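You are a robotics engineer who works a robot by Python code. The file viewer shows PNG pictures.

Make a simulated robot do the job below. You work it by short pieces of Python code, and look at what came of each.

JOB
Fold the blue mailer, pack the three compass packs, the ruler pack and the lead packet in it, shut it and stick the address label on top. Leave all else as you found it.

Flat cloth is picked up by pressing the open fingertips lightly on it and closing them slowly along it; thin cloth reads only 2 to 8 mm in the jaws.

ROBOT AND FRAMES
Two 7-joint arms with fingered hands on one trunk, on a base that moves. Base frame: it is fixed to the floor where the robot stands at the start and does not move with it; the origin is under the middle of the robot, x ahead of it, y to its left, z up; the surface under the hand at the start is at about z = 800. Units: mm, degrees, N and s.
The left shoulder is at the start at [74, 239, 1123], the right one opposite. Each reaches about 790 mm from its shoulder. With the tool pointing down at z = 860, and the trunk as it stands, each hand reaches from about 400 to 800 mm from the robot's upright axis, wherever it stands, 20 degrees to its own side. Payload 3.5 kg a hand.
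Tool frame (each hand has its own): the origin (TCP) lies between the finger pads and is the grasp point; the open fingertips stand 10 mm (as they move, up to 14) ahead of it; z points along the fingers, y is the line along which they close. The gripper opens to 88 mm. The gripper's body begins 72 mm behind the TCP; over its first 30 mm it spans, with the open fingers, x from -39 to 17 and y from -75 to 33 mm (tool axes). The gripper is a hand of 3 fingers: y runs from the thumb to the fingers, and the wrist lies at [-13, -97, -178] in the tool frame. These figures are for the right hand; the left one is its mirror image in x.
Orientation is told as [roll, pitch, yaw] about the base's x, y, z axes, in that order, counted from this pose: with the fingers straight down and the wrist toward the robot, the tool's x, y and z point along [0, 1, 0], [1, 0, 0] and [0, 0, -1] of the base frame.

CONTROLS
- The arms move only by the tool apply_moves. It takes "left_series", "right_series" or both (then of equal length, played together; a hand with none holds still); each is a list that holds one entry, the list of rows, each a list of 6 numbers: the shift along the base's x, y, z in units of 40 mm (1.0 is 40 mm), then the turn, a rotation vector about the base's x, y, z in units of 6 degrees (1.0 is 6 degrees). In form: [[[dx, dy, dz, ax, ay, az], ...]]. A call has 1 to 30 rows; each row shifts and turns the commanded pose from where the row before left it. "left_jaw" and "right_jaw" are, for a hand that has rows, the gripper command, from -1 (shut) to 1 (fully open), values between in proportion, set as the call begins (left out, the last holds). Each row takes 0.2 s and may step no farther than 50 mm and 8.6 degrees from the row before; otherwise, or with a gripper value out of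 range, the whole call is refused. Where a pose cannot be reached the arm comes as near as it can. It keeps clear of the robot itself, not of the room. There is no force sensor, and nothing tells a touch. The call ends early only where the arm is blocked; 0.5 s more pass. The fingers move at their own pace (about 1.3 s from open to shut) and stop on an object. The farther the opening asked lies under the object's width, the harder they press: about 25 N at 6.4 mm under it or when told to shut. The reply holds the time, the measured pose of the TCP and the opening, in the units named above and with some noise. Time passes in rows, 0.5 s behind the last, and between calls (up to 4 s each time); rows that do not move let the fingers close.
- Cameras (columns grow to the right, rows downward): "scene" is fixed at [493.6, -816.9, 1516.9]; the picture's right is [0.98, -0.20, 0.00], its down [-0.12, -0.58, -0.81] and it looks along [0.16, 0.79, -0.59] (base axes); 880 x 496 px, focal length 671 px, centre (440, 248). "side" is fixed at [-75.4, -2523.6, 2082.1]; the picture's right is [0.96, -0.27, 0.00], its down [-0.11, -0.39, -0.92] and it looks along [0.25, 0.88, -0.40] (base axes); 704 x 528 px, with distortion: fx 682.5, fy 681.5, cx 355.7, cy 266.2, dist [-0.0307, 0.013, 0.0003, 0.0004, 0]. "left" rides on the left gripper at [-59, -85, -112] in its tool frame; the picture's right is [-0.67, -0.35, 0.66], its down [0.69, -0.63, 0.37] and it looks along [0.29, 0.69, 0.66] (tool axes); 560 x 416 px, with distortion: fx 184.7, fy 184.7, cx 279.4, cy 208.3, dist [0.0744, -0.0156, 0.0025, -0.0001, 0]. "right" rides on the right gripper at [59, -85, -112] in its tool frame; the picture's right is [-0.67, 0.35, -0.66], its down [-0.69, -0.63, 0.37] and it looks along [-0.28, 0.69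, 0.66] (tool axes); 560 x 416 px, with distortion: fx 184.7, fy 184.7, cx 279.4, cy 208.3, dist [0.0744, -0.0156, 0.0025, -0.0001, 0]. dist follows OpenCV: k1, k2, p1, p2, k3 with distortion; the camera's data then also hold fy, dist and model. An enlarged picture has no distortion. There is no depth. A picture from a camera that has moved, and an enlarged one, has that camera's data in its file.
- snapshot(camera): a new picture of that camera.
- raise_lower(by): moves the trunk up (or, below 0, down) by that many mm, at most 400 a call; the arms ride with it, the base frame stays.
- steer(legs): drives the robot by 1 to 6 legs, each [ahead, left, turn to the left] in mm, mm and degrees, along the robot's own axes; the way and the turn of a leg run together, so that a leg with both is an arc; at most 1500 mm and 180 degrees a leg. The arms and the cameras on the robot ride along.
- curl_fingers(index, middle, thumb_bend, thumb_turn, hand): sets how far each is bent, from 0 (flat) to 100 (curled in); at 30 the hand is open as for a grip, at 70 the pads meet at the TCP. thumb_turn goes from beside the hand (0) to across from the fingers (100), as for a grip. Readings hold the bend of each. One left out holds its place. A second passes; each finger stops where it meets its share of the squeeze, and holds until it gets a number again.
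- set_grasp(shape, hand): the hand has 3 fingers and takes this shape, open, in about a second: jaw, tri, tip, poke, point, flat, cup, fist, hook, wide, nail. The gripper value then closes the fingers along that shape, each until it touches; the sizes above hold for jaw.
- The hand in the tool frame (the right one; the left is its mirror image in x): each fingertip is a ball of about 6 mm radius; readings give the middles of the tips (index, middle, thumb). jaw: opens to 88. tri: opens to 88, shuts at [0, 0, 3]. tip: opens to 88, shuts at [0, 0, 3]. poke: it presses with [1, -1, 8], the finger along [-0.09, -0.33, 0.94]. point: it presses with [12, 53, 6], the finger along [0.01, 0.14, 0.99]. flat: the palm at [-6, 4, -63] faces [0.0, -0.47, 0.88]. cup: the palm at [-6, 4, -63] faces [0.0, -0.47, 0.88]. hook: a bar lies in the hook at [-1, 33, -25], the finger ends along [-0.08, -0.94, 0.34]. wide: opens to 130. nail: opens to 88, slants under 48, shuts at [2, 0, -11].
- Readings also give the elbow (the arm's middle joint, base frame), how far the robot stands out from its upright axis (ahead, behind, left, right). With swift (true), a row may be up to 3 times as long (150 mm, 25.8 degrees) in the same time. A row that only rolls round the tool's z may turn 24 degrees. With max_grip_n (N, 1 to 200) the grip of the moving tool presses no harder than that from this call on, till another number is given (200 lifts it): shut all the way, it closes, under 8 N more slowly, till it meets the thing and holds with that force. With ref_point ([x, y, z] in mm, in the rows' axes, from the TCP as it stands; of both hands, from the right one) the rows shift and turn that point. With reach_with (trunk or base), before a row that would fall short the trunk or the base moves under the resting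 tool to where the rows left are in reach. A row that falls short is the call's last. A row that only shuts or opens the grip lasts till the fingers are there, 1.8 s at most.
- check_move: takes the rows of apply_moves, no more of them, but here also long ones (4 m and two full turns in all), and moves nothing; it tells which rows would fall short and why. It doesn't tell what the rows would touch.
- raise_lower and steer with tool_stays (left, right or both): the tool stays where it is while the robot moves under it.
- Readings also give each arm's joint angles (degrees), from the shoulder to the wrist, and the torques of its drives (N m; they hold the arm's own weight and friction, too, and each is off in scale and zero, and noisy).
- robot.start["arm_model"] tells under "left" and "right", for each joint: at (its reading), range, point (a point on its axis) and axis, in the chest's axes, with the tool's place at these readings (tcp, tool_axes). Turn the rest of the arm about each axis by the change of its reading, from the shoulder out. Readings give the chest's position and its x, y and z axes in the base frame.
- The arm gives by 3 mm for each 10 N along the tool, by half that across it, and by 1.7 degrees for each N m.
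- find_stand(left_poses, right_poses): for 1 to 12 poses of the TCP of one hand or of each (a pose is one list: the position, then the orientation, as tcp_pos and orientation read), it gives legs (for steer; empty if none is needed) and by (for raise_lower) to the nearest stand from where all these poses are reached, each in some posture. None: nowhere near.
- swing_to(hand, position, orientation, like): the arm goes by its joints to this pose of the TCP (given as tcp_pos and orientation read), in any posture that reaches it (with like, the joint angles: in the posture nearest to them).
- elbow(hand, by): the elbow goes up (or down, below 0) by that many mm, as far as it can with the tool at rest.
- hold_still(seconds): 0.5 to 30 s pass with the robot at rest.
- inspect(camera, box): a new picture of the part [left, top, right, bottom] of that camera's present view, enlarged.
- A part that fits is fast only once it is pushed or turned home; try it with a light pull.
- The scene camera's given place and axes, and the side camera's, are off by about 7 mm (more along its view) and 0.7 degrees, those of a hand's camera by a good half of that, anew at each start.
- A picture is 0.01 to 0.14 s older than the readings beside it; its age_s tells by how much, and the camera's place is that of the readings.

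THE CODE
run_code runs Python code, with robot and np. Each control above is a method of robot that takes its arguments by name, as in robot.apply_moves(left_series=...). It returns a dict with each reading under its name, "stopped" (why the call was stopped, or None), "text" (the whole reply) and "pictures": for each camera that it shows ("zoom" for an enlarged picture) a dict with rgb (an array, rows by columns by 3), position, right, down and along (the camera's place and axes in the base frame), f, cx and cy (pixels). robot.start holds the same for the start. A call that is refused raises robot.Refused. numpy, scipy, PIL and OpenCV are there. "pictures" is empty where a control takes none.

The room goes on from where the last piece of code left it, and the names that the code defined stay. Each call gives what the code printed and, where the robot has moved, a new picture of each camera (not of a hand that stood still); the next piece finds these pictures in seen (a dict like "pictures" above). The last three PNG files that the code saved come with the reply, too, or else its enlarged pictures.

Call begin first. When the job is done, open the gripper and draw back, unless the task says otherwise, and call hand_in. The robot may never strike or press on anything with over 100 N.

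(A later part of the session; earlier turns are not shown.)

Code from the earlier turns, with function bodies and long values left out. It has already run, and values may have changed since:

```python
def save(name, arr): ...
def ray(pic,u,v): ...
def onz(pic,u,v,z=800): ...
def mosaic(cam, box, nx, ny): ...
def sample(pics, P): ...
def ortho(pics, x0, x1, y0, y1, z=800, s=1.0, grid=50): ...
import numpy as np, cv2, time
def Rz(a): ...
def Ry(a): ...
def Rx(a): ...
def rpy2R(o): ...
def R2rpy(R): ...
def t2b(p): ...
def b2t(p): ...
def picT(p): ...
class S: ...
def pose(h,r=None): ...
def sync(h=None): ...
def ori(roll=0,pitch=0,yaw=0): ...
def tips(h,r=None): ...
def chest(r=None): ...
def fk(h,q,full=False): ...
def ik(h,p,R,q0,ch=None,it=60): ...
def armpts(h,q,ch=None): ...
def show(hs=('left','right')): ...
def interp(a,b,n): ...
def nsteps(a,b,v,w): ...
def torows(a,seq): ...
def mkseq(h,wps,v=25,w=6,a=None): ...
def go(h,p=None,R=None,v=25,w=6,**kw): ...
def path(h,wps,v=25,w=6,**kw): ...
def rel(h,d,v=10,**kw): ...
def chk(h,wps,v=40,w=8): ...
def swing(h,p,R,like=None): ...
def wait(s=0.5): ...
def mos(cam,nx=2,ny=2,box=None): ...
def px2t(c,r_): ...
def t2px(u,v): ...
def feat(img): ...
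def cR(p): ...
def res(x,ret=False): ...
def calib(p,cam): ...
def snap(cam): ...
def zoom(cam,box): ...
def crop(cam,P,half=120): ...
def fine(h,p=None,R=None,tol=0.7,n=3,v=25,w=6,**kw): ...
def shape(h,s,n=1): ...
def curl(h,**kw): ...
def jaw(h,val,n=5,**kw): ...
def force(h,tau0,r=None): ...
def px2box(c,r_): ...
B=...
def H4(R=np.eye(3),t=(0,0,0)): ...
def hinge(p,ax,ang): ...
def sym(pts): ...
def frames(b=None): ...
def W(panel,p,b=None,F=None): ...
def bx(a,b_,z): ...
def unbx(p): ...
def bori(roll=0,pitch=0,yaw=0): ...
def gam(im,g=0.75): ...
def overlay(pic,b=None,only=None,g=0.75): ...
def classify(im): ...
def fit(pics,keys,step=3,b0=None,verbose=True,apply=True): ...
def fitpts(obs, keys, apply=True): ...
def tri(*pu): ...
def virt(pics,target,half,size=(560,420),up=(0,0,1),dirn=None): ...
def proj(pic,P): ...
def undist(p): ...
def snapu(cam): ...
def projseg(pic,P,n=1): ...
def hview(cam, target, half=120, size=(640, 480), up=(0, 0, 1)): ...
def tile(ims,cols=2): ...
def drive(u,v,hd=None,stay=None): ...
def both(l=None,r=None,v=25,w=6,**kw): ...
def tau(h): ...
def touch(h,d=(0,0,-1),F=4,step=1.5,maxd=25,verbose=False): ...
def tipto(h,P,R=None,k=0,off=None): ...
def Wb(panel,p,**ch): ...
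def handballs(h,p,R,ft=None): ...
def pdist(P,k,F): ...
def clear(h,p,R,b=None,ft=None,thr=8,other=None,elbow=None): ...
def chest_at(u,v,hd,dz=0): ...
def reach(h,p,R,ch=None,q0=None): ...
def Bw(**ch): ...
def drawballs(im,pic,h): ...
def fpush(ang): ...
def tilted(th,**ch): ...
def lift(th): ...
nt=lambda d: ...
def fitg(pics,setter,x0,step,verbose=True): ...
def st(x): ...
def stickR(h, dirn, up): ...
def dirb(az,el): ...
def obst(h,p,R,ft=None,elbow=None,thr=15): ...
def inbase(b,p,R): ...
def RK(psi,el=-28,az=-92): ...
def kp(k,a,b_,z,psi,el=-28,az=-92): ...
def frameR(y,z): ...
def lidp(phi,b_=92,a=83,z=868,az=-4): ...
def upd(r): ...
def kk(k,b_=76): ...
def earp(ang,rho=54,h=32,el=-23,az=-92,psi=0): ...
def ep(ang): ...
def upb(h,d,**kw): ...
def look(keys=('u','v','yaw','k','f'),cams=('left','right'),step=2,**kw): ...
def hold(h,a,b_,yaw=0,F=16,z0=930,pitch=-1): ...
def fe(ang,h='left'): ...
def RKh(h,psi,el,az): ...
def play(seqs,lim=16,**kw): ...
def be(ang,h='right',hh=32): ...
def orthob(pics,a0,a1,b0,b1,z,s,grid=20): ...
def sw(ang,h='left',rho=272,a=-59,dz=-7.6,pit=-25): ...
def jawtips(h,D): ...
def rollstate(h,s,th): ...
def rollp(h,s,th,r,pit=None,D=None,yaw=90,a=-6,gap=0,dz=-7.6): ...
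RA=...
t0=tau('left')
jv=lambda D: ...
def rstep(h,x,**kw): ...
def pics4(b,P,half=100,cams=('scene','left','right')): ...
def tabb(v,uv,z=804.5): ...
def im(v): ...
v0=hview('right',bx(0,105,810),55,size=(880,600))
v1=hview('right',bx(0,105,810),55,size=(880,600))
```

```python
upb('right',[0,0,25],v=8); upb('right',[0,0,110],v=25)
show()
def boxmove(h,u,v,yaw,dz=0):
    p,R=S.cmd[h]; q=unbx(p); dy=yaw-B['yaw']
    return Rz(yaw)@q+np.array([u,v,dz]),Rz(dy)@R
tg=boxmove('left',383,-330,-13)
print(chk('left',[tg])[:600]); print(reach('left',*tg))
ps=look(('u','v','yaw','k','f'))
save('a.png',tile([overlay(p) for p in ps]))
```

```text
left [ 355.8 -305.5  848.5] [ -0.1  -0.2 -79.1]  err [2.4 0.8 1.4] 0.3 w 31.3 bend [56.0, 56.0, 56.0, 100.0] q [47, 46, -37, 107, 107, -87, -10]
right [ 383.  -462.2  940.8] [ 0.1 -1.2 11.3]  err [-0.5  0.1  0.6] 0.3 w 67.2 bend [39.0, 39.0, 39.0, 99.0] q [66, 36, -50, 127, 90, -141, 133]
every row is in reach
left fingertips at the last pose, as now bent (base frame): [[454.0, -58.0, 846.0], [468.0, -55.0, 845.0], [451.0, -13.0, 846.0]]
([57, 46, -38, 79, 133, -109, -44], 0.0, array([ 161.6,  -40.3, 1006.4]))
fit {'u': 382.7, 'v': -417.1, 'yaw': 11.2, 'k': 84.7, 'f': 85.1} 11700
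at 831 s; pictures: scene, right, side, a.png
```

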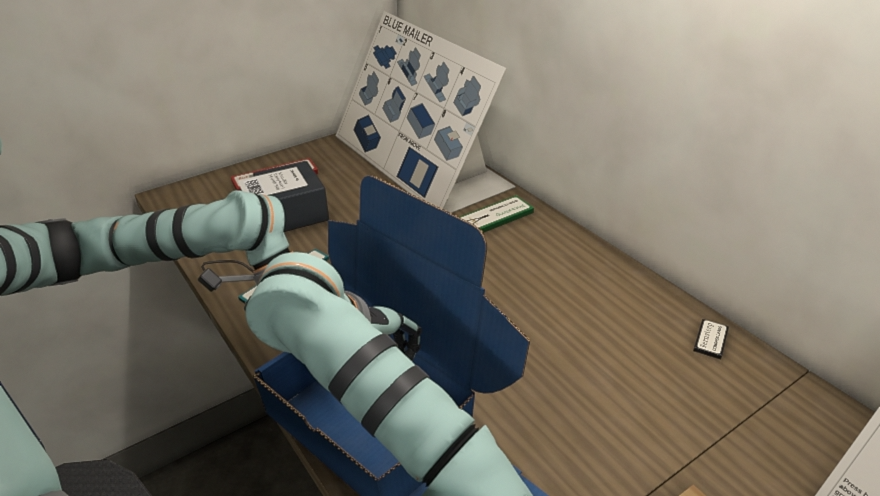

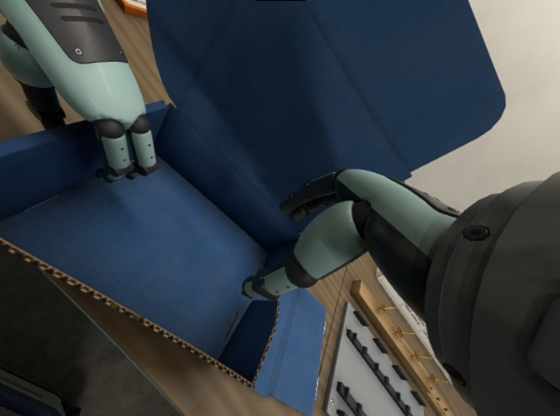

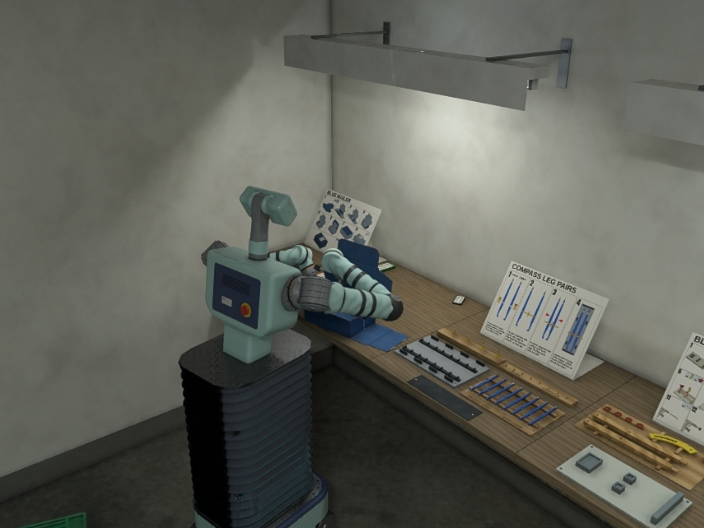

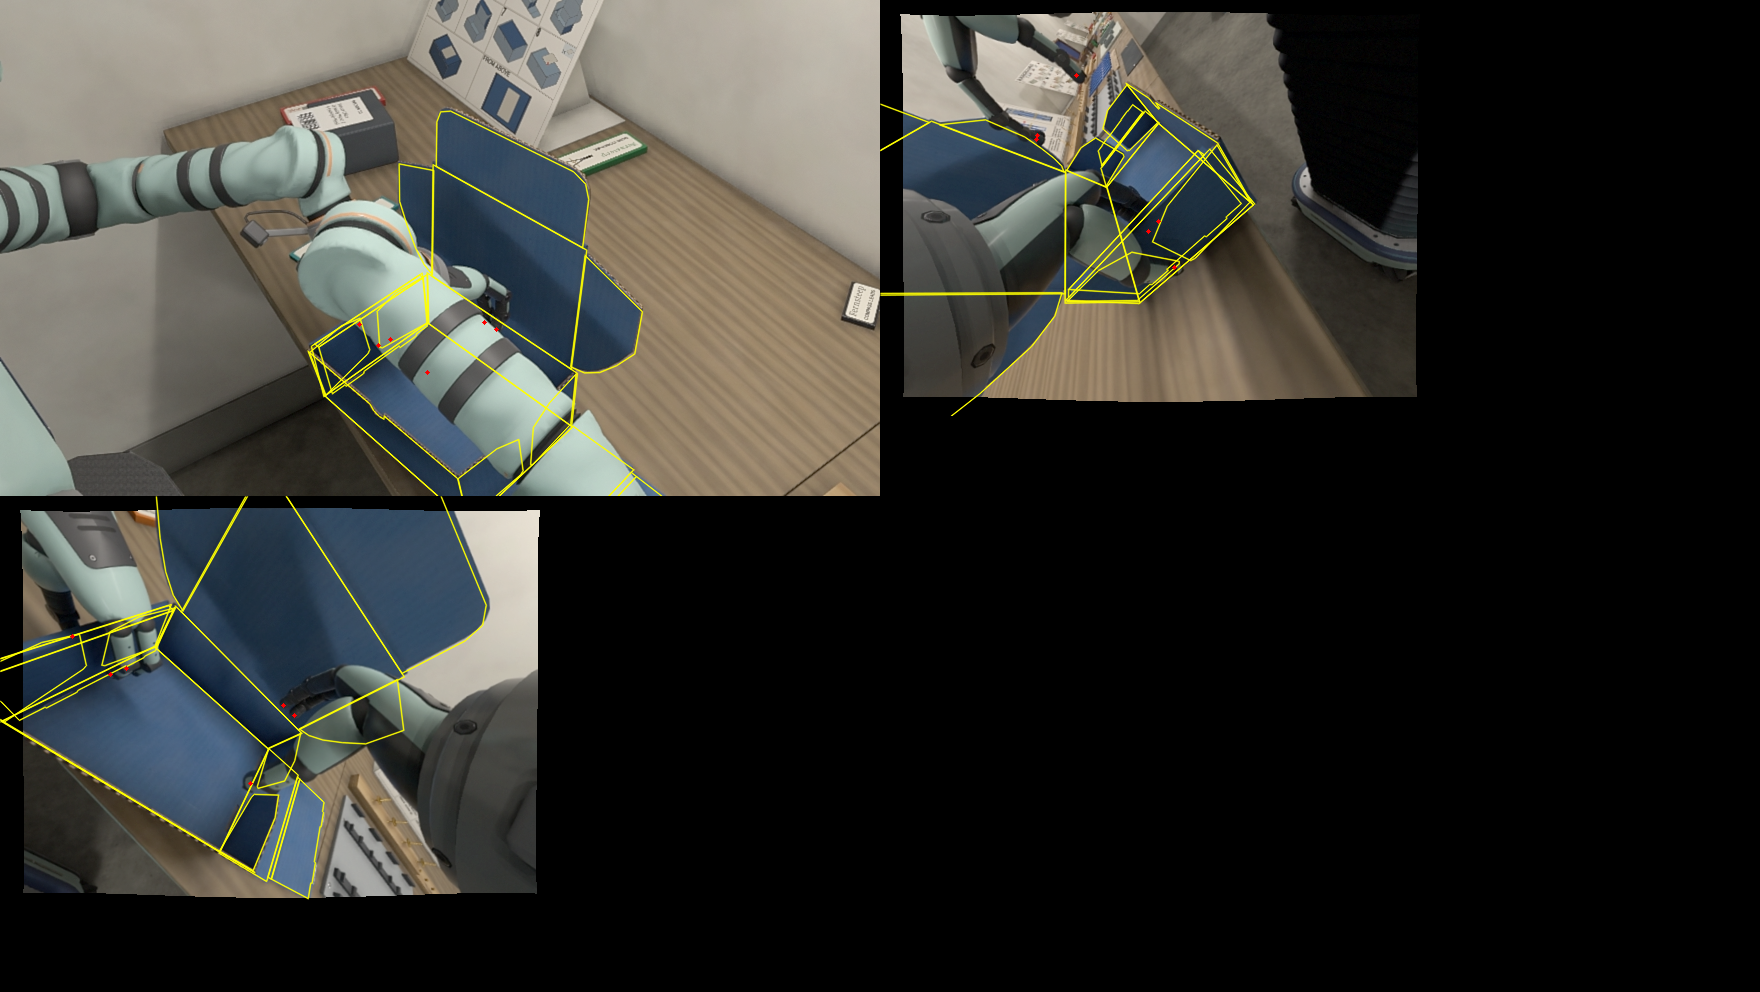

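```python
pk=(np.array([340,-620,930.]),ori(0,-10,75))
print(chk('right',[pk])[:300]); print(reach('right',*pk)); print(clear('right',*pk,b=Bw(u=383,v=-330,yaw=-13),thr=40))
go('right',*pk)
# left: centre on wall then pinch
sync('left'); p=bx(-4,113,846); fine('left',p,bori(0,0,-90),v=8)
t0=tau('left')
jaw('left',-1,7); print(force('left',t0),[unbx(t).round(0) for t in tips('left')])
B0=dict(B); c0=S.cmd['left']; q=unbx(c0[0])
seq=[]
for k in range(1,21):
    s=k/20; yw=B0['yaw']+(-13-B0['yaw'])*s; u=B0['u']+(383-B0['u'])*s; v=B0['v']+(-330-B0['v'])*s
    seq.append((Rz(yw)@q+np.array([u,v,1.0]),Rz(yw-B0['yaw'])@c0[1]))
play({'left':seq}); B.update(u=383,v=-330,yaw=-13)
show(); print(force('left',t0))
ps=look(('u','v','yaw','k','f'))
save('a.png',tile([overlay(p) for p in ps]))
```

```text
every row is in reach
right fingertips at the last pose, as now bent (base frame): [[552.0, -389.0, 934.0], [566.0, -387.0, 934.0], [570.0, -468.0, 921.0]]
([17, 64, -3, 133, 109, -77, 4], 0.0, array([ 151.4, -959.9,  997.8]))
{}
[ 0.3 -0.4 -0. ] [array([ -9., 106., 843.]), array([  5., 106., 843.]), array([ -4., 122., 844.])]
left [ 402.6 -216.8  846.5] [   0.     0.2 -102.9]  err [-1.9  3.8  1.3] 0.2 w 3.7 bend [70.0, 70.0, 67.0, 100.0] q [57, 46, -38, 79, 133, -109, -43]
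right [ 341.4 -619.1  928.6] [  0.  -10.3  74.7]  err [ 1.4  0.9 -1.4] 0.4 w 67.2 bend [39.0, 39.0, 39.0, 99.0] q [16, 59, 0, 134, 110, -84, 6]
[ 0.2 -1.2 -1.6]
fit {'u': 381.8, 'v': -330.1, 'yaw': -11.6, 'k': 84.3, 'f': 86.9} 18885
at 844 s; pictures: scene, right, left, side, a.png
```

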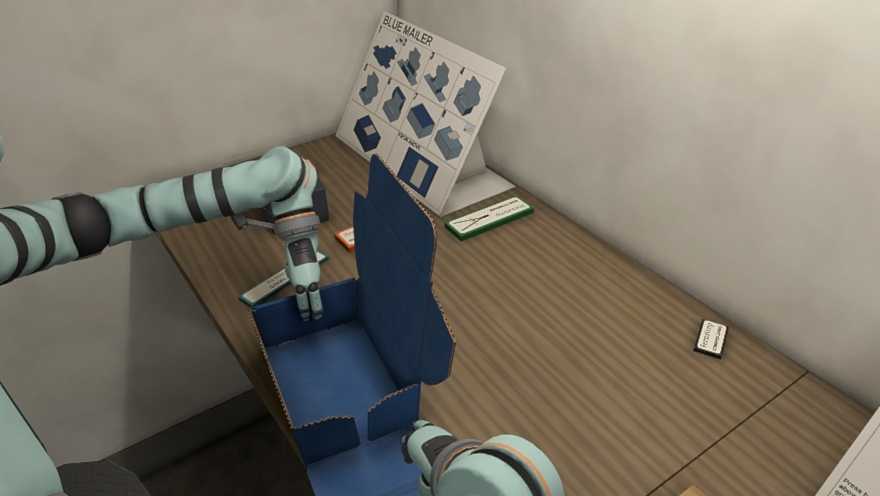

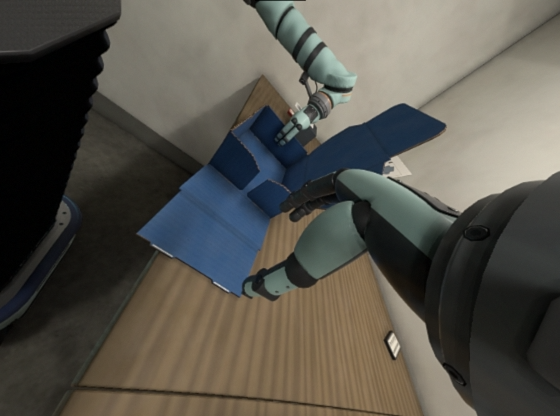

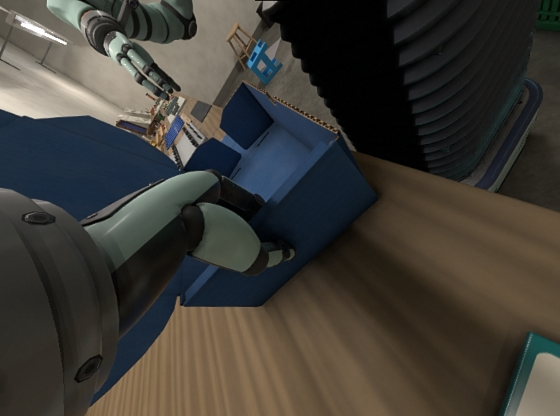

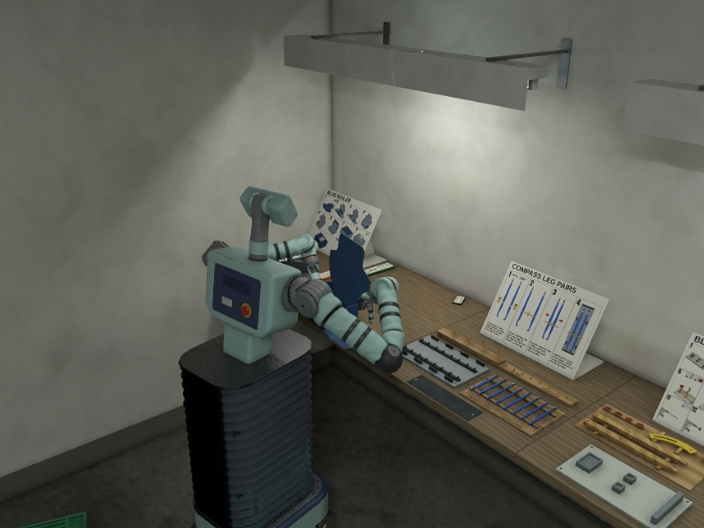

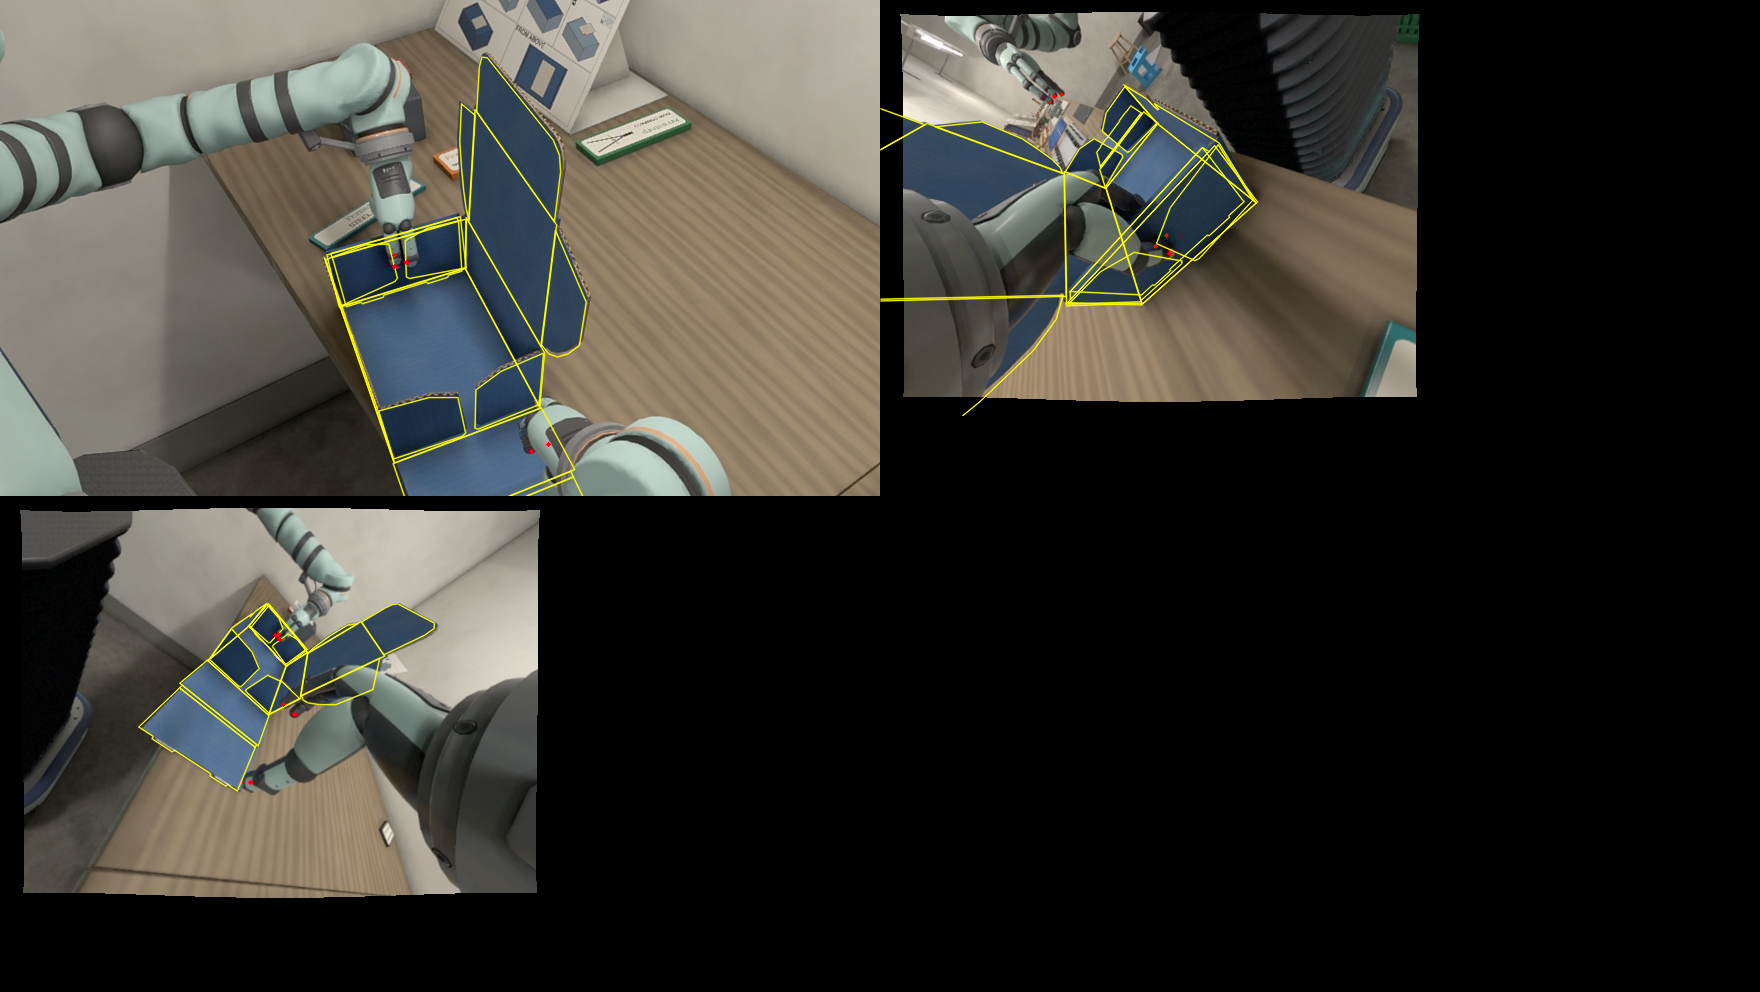

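```python
tg=boxmove('left',381,-330,-14.0); go('left',*tg,v=4,w=1); B.update(u=381,yaw=-14)
for D in [24,34,50]: jaw('left',jv(D),3)
upb('left',[0,0,100],v=20)
tg=(bx(-15,45,950),bori(0,-1,0))
print(reach('left',*tg), clear('left',*tg,thr=20))
mid=(bx(-20,90,950),bori(0,-1,-45)); print(clear('left',*mid,thr=20))
path('left',[mid,tg]); jaw('left',0.55,5)
show()
```

```text
([64, 60, -48, 127, 81, -93, 81], 0.1, array([ 146.7,    0.9, 1072.7])) {}
{}
left [ 376.9 -280.3  952.5] [  0.2  -0.9 -13.9]  err [-0.5  2.5  2.5] 0.2 w 68.3 bend [39.0, 39.0, 38.0, 99.0] q [64, 60, -46, 128, 82, -95, 81]
right [ 341.2 -619.2  928.7] [  0.  -10.3  74.7]  err [ 1.2  0.8 -1.3] 0.4 w 67.2 bend [39.0, 39.0, 39.0, 99.0] q [16, 59, 0, 134, 110, -84, 6]
at 855 s; pictures: scene, left, side
```

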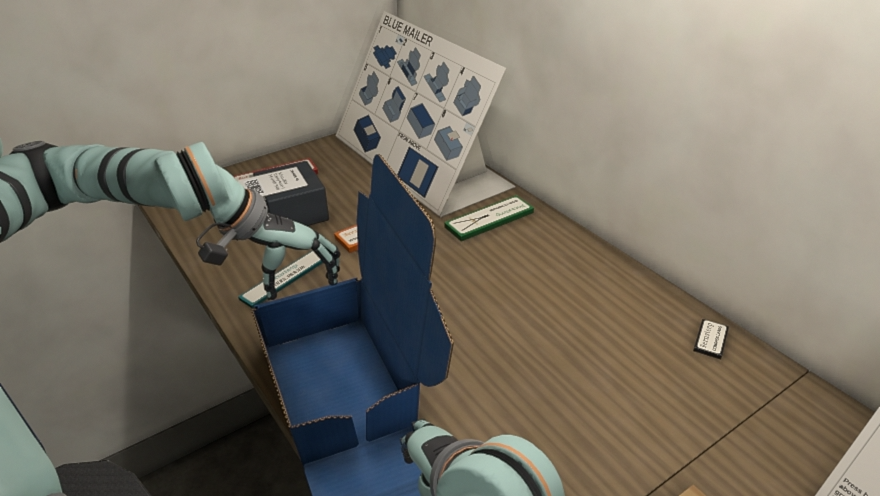

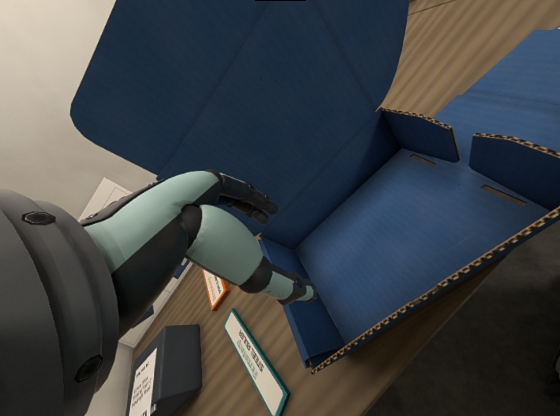

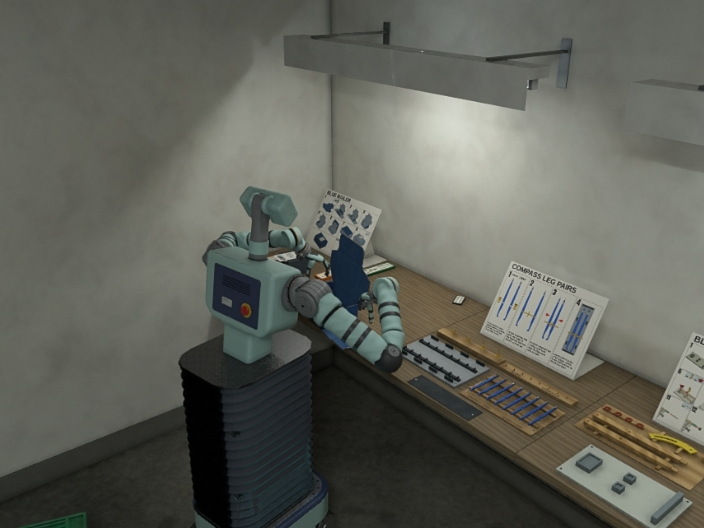

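```python
drive(-62,-242,-12,stay='both')
show()
ps=look(('u','v','yaw','k','f'))
fit(ps,['eFR','eBR','dL','dR','lid'],step=3)
save('a.png',tile([overlay(p) for p in ps]))
P=Wb('iR',[-59,-272,-7.6]); print(P, 292+0.019*(P[1]+400))
```

```text
robot [ -18.5 -246.5] -12.1
left [ 377.1 -280.5  952.6] [  0.2  -0.8 -13.8]  err [0. 0. 0.] 0.0 w 68.4 bend [39.0, 39.0, 38.0, 99.0] q [87, 44, -70, 137, 97, -129, 150]
right [ 341.5 -618.5  930.2] [  0.1 -10.2  74.9]  err [0. 0. 0.] 0.0 w 67.2 bend [39.0, 39.0, 39.0, 99.0] q [27, 63, -3, 104, 142, -104, -25]
fit {'u': 386.2, 'v': -327.0, 'yaw': -13.1, 'k': 84.8, 'f': 88.3} 7040
fit {'eFR': 85.5, 'eBR': 86.0, 'dL': -7.3, 'dR': -0.3, 'lid': -2.0} 6968
[ 267.1 -578.5  794. ] 288.6075683167386
at 861 s; pictures: scene, side, a.png
```

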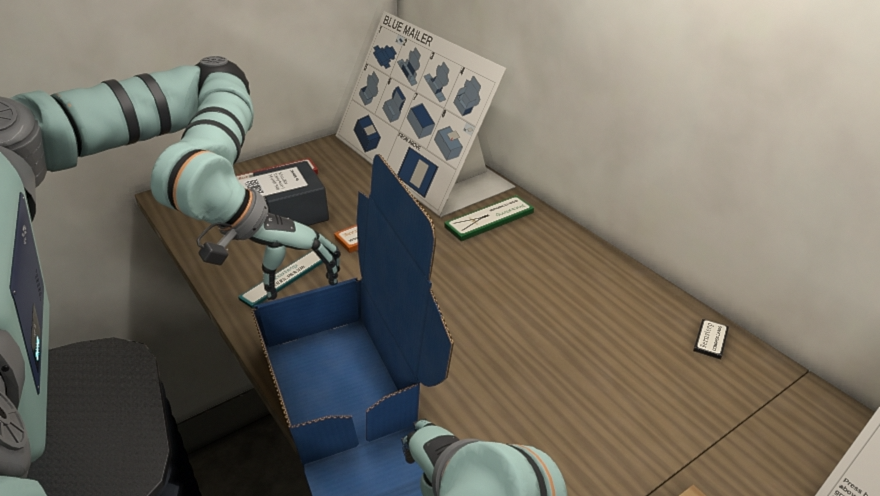

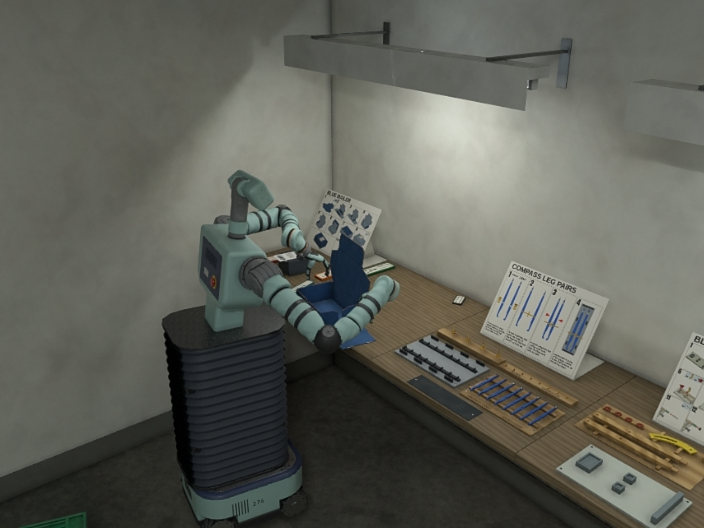

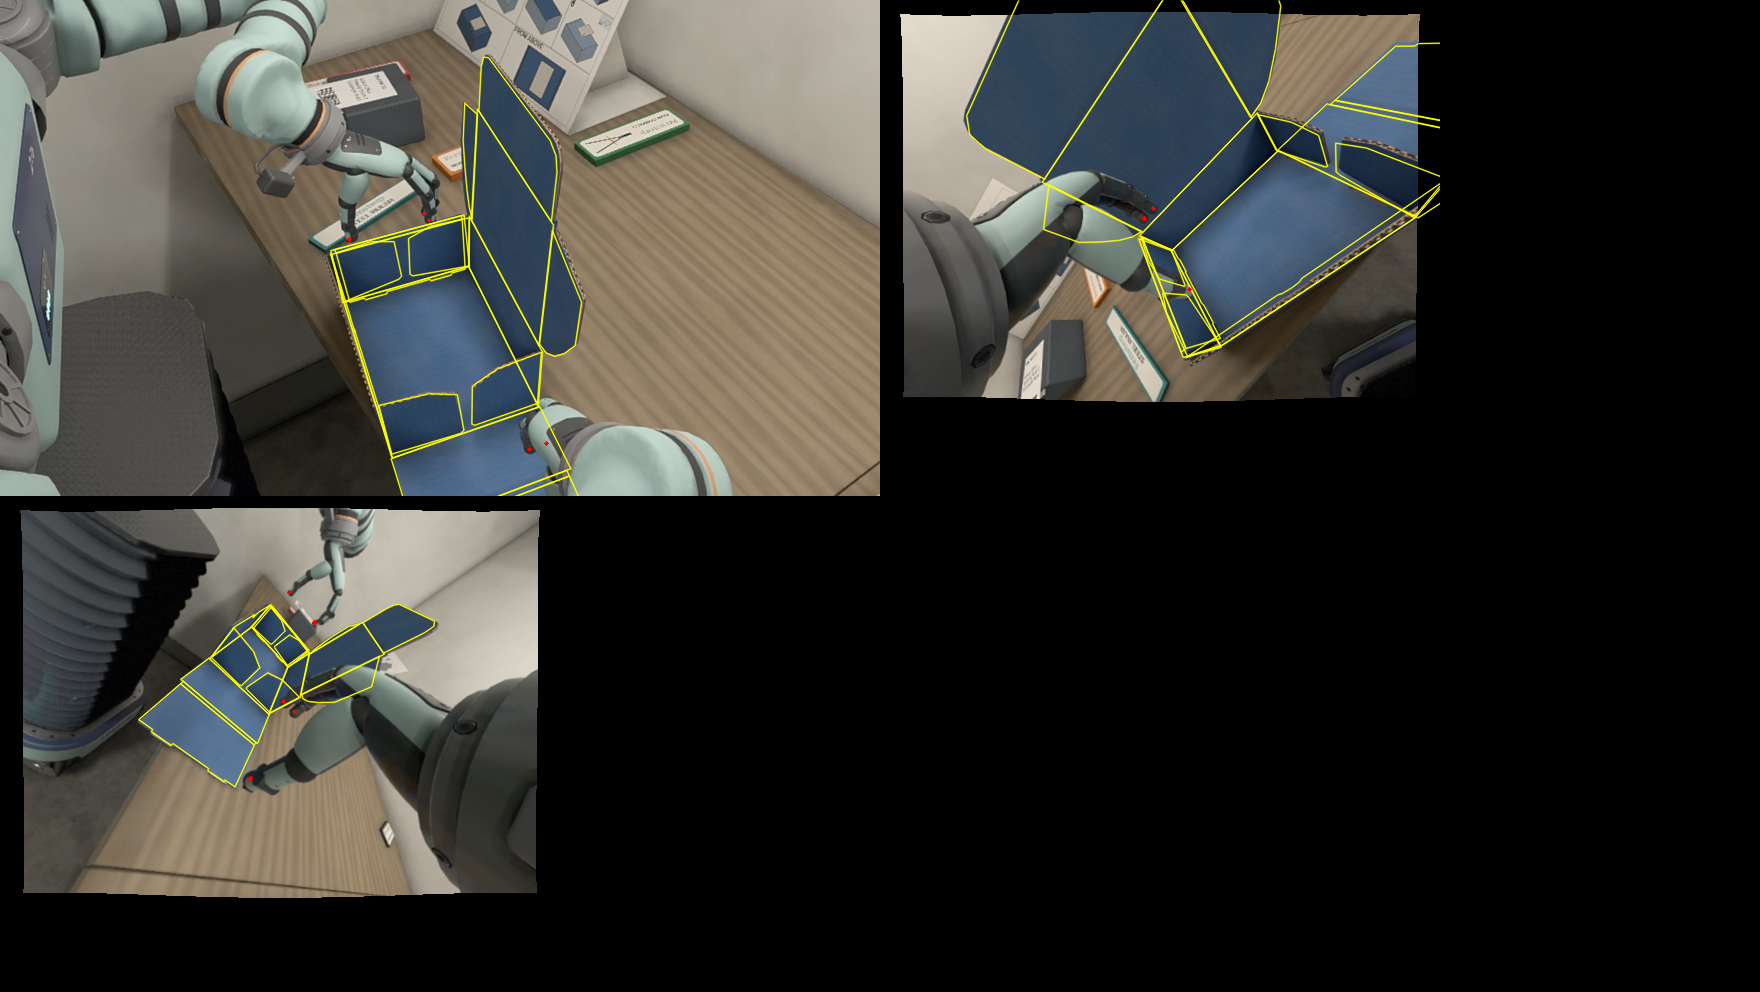

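```python
drive(-66,-240,-12,stay='both')
ps=look(('u','v','yaw','k','f'))
print(clear('left',bx(-8,45,815),bori(0,-1,0),thr=12))
hold('left',-8,45,z0=940)
shape('right','nail',2); jaw('right',0,5,max_grip_n=200); curl('right',index=10,middle=10); curl('right',index=10,middle=10); wait(0.5)
show(); print(S.r['right_fingertips'])
for ang in [0,15,30,45,60,75,85]:
    p,R=sw(ang,'right'); q=reach('right',p,R); print(ang,q[:2],clear('right',p,R,b=Bw(sR=ang),thr=5,other=S.cmd['left']),obst('right',p,R,elbow=q[2]))
```

```text
robot [ -64.8 -242.4] -11.6
fit {'u': 386.3, 'v': -326.2, 'yaw': -13.2, 'k': 84.7, 'f': 87.9} 6270
{'idxT-base': 4, 'midT-base': 3, 'thbT-base': 2, 'thb-f': 10, 'idxT-table': 7, 'midT-table': 7, 'thbT-table': 5}
touch left went 15.0 at [ 390.1 -280.1  811.6] F [ 3.8 -0.3 19.2]
left [ 388.6 -281.2  811.9] [  0.1  -0.9 -13.7]  err [ 0.4 -0.5  8. ] 0.5 w 66.3 bend [39.0, 39.0, 40.0, 98.0] q [64, 40, -73, 118, 58, -107, 122]
right [ 340.3 -619.1  929.8] [  0.1 -10.2  74.9]  err [-0.1  1.1  0.6] 0.0 w 85.7 bend [11.0, 18.0, 38.0, 100.0] q [37, 59, -9, 93, 140, -107, -27]
[[8.3, 71.6, -10.7], [-10.0, 66.9, -2.5], [-0.4, -28.9, -12.3]]
0 ([14, 41, -4, 98, 132, -98, -47], 0.3) {'thb-iR': 1, 'thbT-iR': 0} {}
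15 ([15, 45, -3, 103, 134, -97, -41], 0.1) {'thb-iR': 4, 'thbT-iR': 0} {}
30 ([18, 47, -3, 108, 135, -95, -35], 0.0) {'thbT-iR': 0} {}
45 ([21, 48, -4, 113, 134, -93, -28], 0.1) {'thbT-iR': 0} {}
60 ([26, 48, -7, 116, 131, -90, -22], 0.2) {'thbT-iR': 0} {}
75 ([31, 46, -11, 119, 126, -87, -16], 0.0) {'thbT-iR': 0} {}
85 ([35, 44, -14, 120, 122, -85, -12], 0.0) {'thbT-iR': 0} {}
at 882 s; pictures: scene, right, left, side, 1146_zoom.png
```

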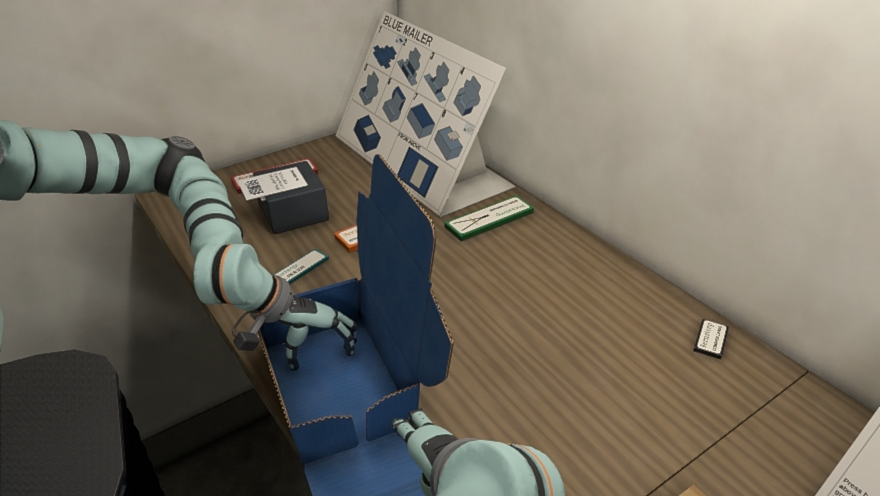

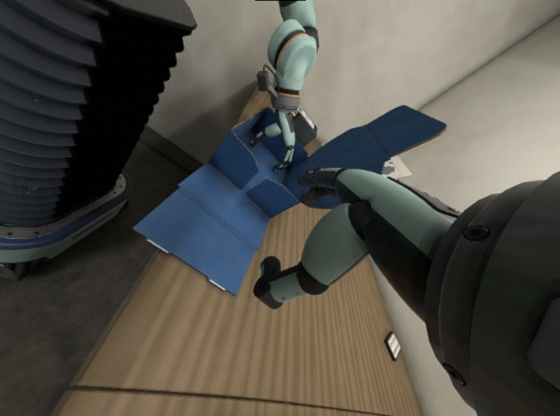

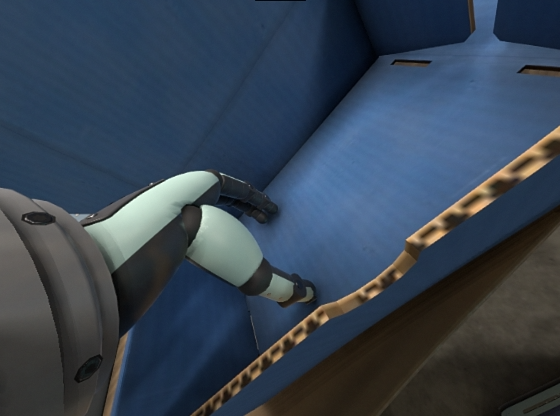

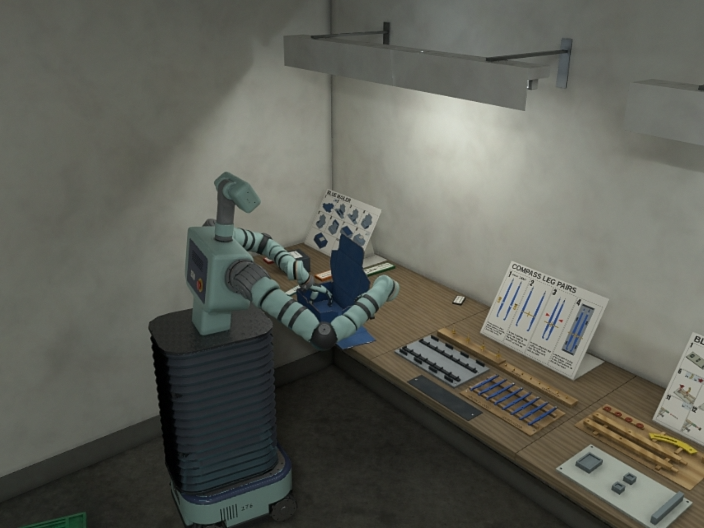

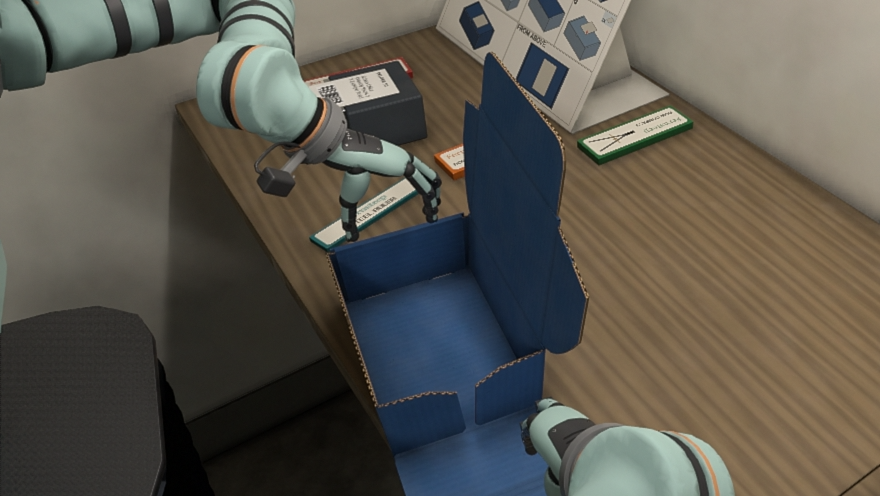

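```python
curl('right',index=10,middle=10)
h='right'
p0=sw(0,h,rho=308,dz=60); p1=sw(0,h,rho=308,dz=-13); p2=sw(0,h,rho=271,dz=-13)
for p in (p0,p1,p2): print(clear(h,*p,thr=10))
go(h,*p0); fine(h,*p1,v=12); t0=tau(h); go(h,S.cmd[h][0]+p2[0]-p1[0],None,v=8); print(force(h,t0),[unbx(t).round(0) for t in tips(h)])
v=hview('right',tips(h)[2],70); save('a.png',overlay(v))
```

```text
{}
{}
{'thb-iR': 4, 'thbT-iR': 5}
[-1.2 -6.1  0.1] [array([ -69., -181.,  828.]), array([ -50., -174.,  826.]), array([ -62., -272.,  786.])]
at 889 s; pictures: scene, right, side, a.png
```

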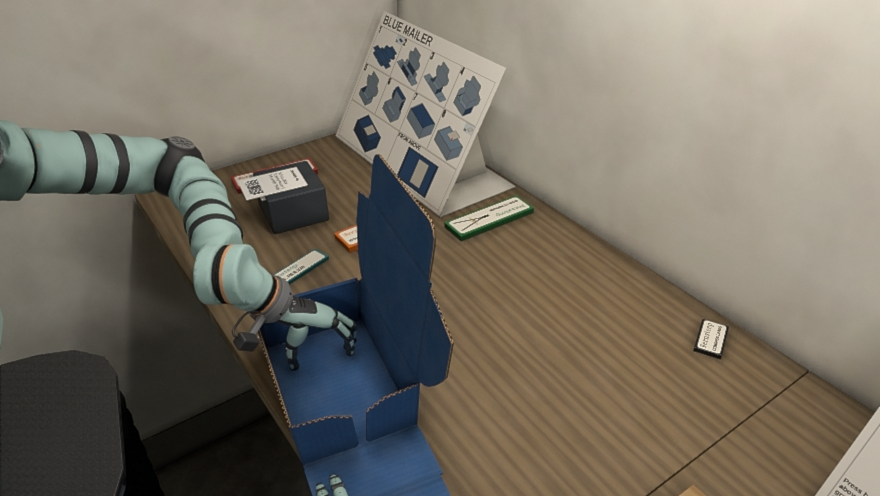

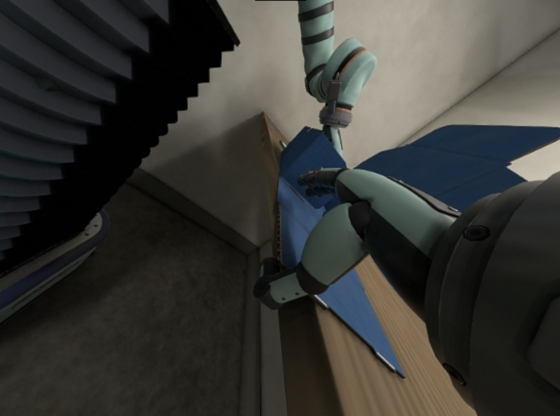

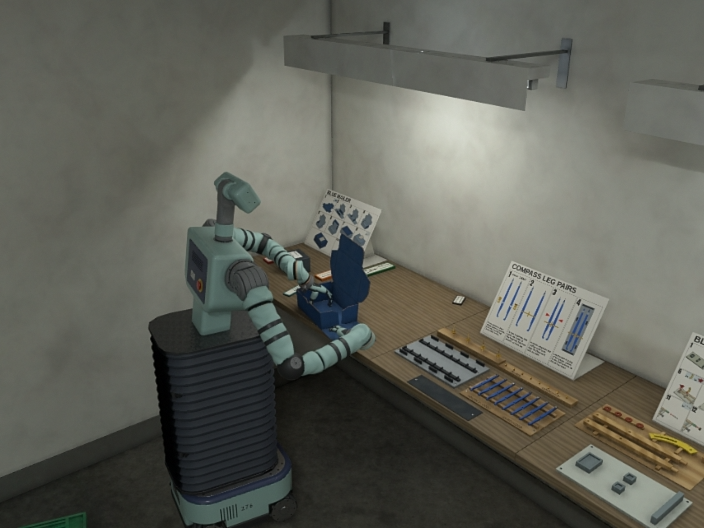

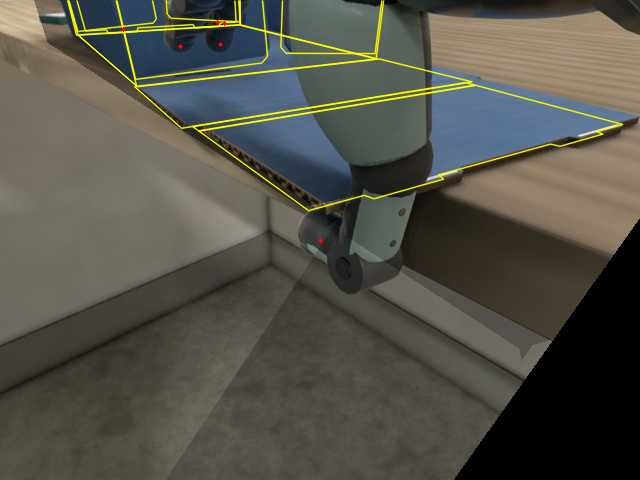

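```python
go(h,*sw(0,h,rho=271,a=-54,dz=-12),v=5)
path(h,[sw(a_,h,rho=271,a=-54) for a_ in (0,5,10,15,20,25,30)],v=8)
print(force(h,t0),[unbx(t).round(0) for t in tips(h)])
v=hview('right',tips(h)[2],90); save('a.png',overlay(v,Bw(sR=30)))
```

```text
[-1.4 -0.9 -0.4] [array([ -62., -161.,  916.]), array([ -43., -154.,  915.]), array([ -53., -253.,  874.])]
at 893 s; pictures: scene, right, side, a.png
```

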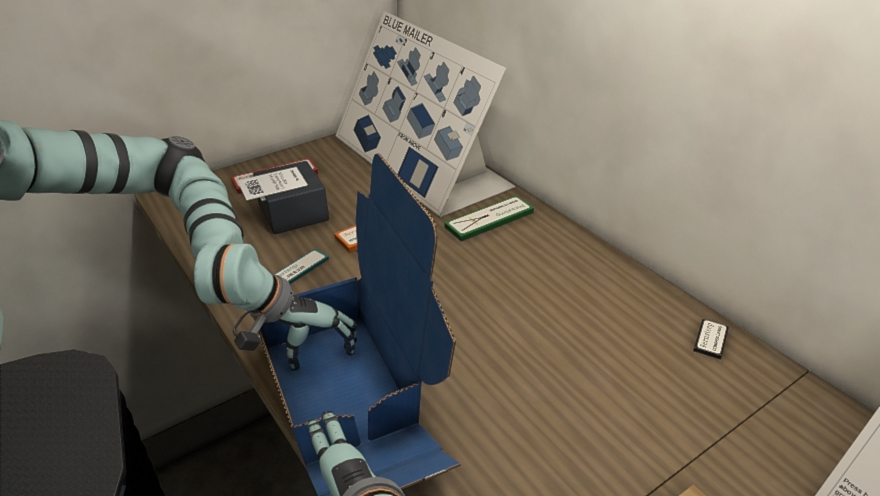

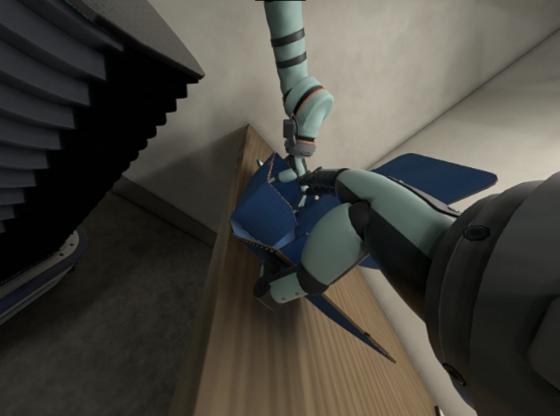

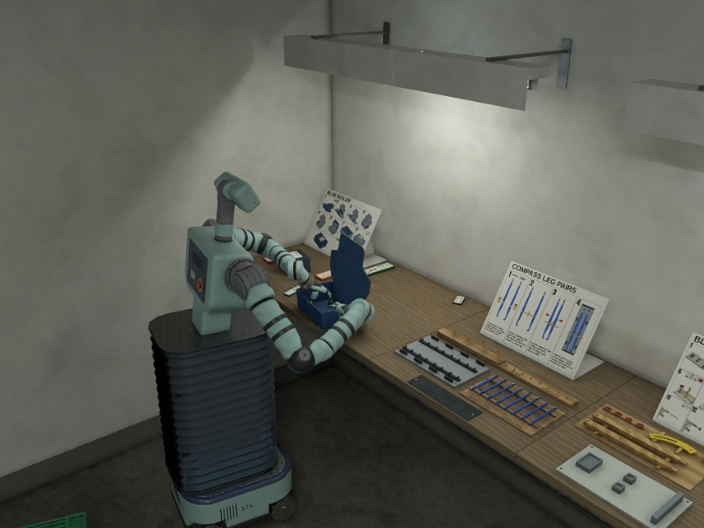

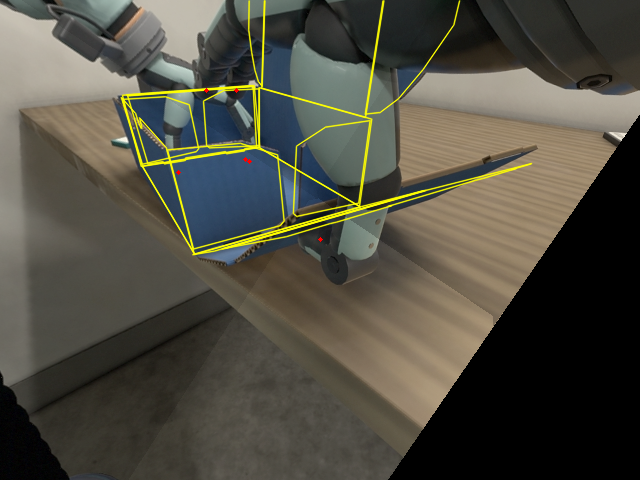

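```python
path(h,[sw(a_,h,rho=269,a=-54) for a_ in range(35,86,5)],v=8)
print(force(h,t0),[unbx(t).round(0) for t in tips(h)])
v=hview('right',bx(0,-116,880),130); s1=crop('scene',bx(0,-100,880),150)
save('a.png',tile([overlay(v,Bw(sR=80,pR=5,iR=5)),overlay(s1,Bw(sR=80,pR=5,iR=5))]))
```

```text
[-4.6 -3.8  1.1] [array([-63., -45., 997.]), array([-44., -38., 995.]), array([ -54., -137.,  955.])]
at 898 s; pictures: scene, right, side, a.png
```

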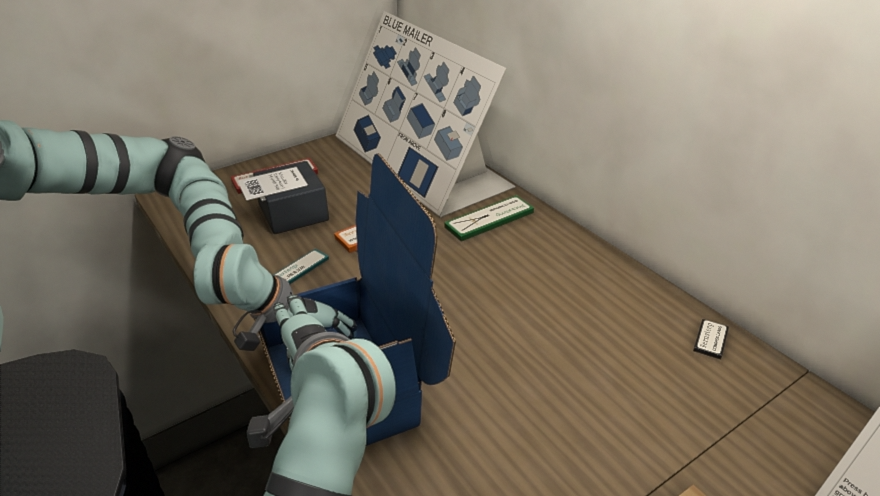

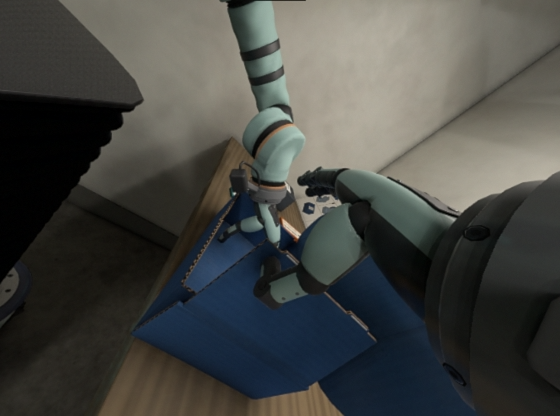

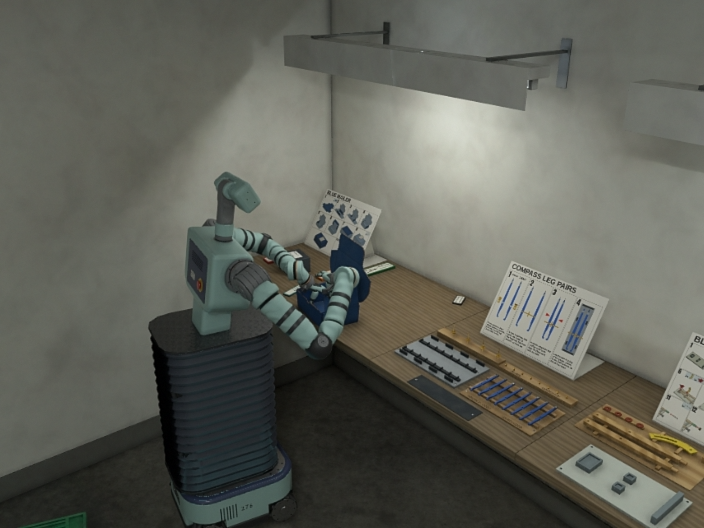

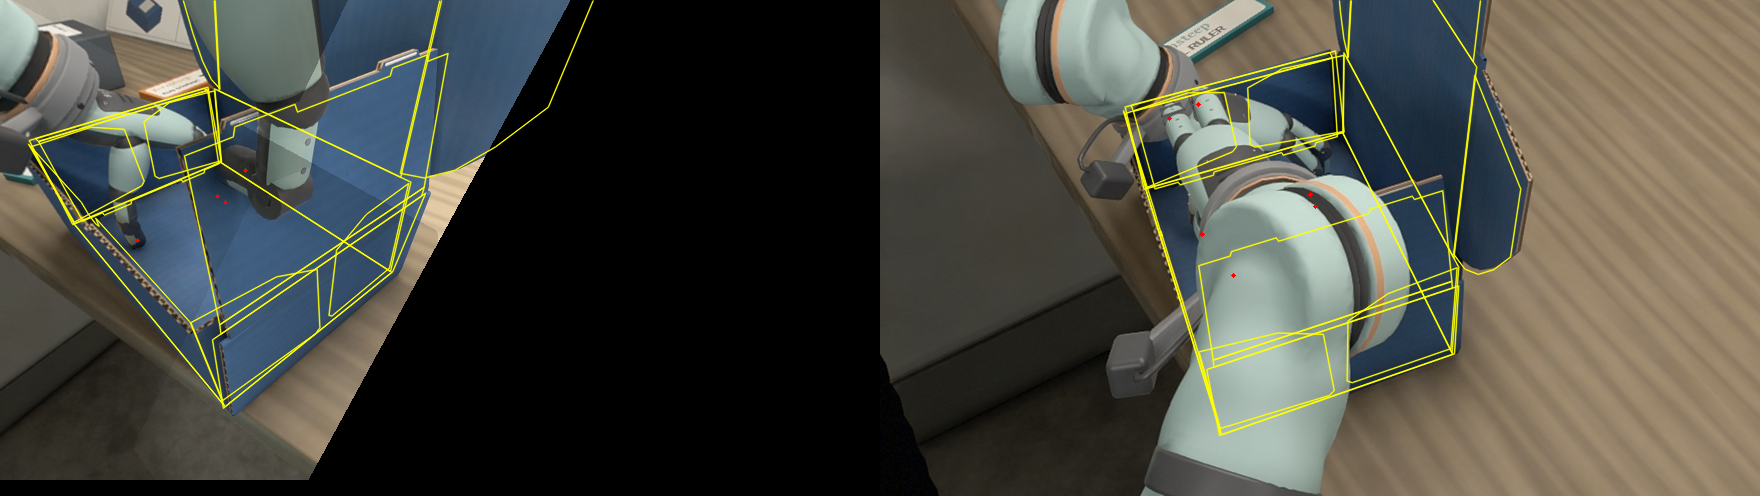

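```python
path(h,[sw(a_,h,rho=269,a=-54) for a_ in range(80,34,-5)],v=8)
go(h,*sw(30,h,rho=310,a=-54),v=10)
shape('right','jaw',1); jaw('right',1,5)
pr=rollp(h,*RA[0]); 
print([unbx(t).round(0) for t in tips(h)])
ps=[crop('scene',bx(0,0,920),250),snapu('right'),snapu('left')]
B.update(sR=45,pR=3,iR=4)
fit(ps,['u','v','yaw','sR','iR','k','f'],step=2)
save('a.png',tile([overlay(p) for p in ps]))
```

```text
[array([ -60., -211.,  914.]), array([ -45., -208.,  915.]), array([ -55., -299.,  874.])]
fit {'u': 386.0, 'v': -326.5, 'yaw': -12.3, 'sR': 46.3, 'iR': 4.6, 'k': 84.5, 'f': 87.6} 10950
at 906 s; pictures: scene, right, side, a.png
```

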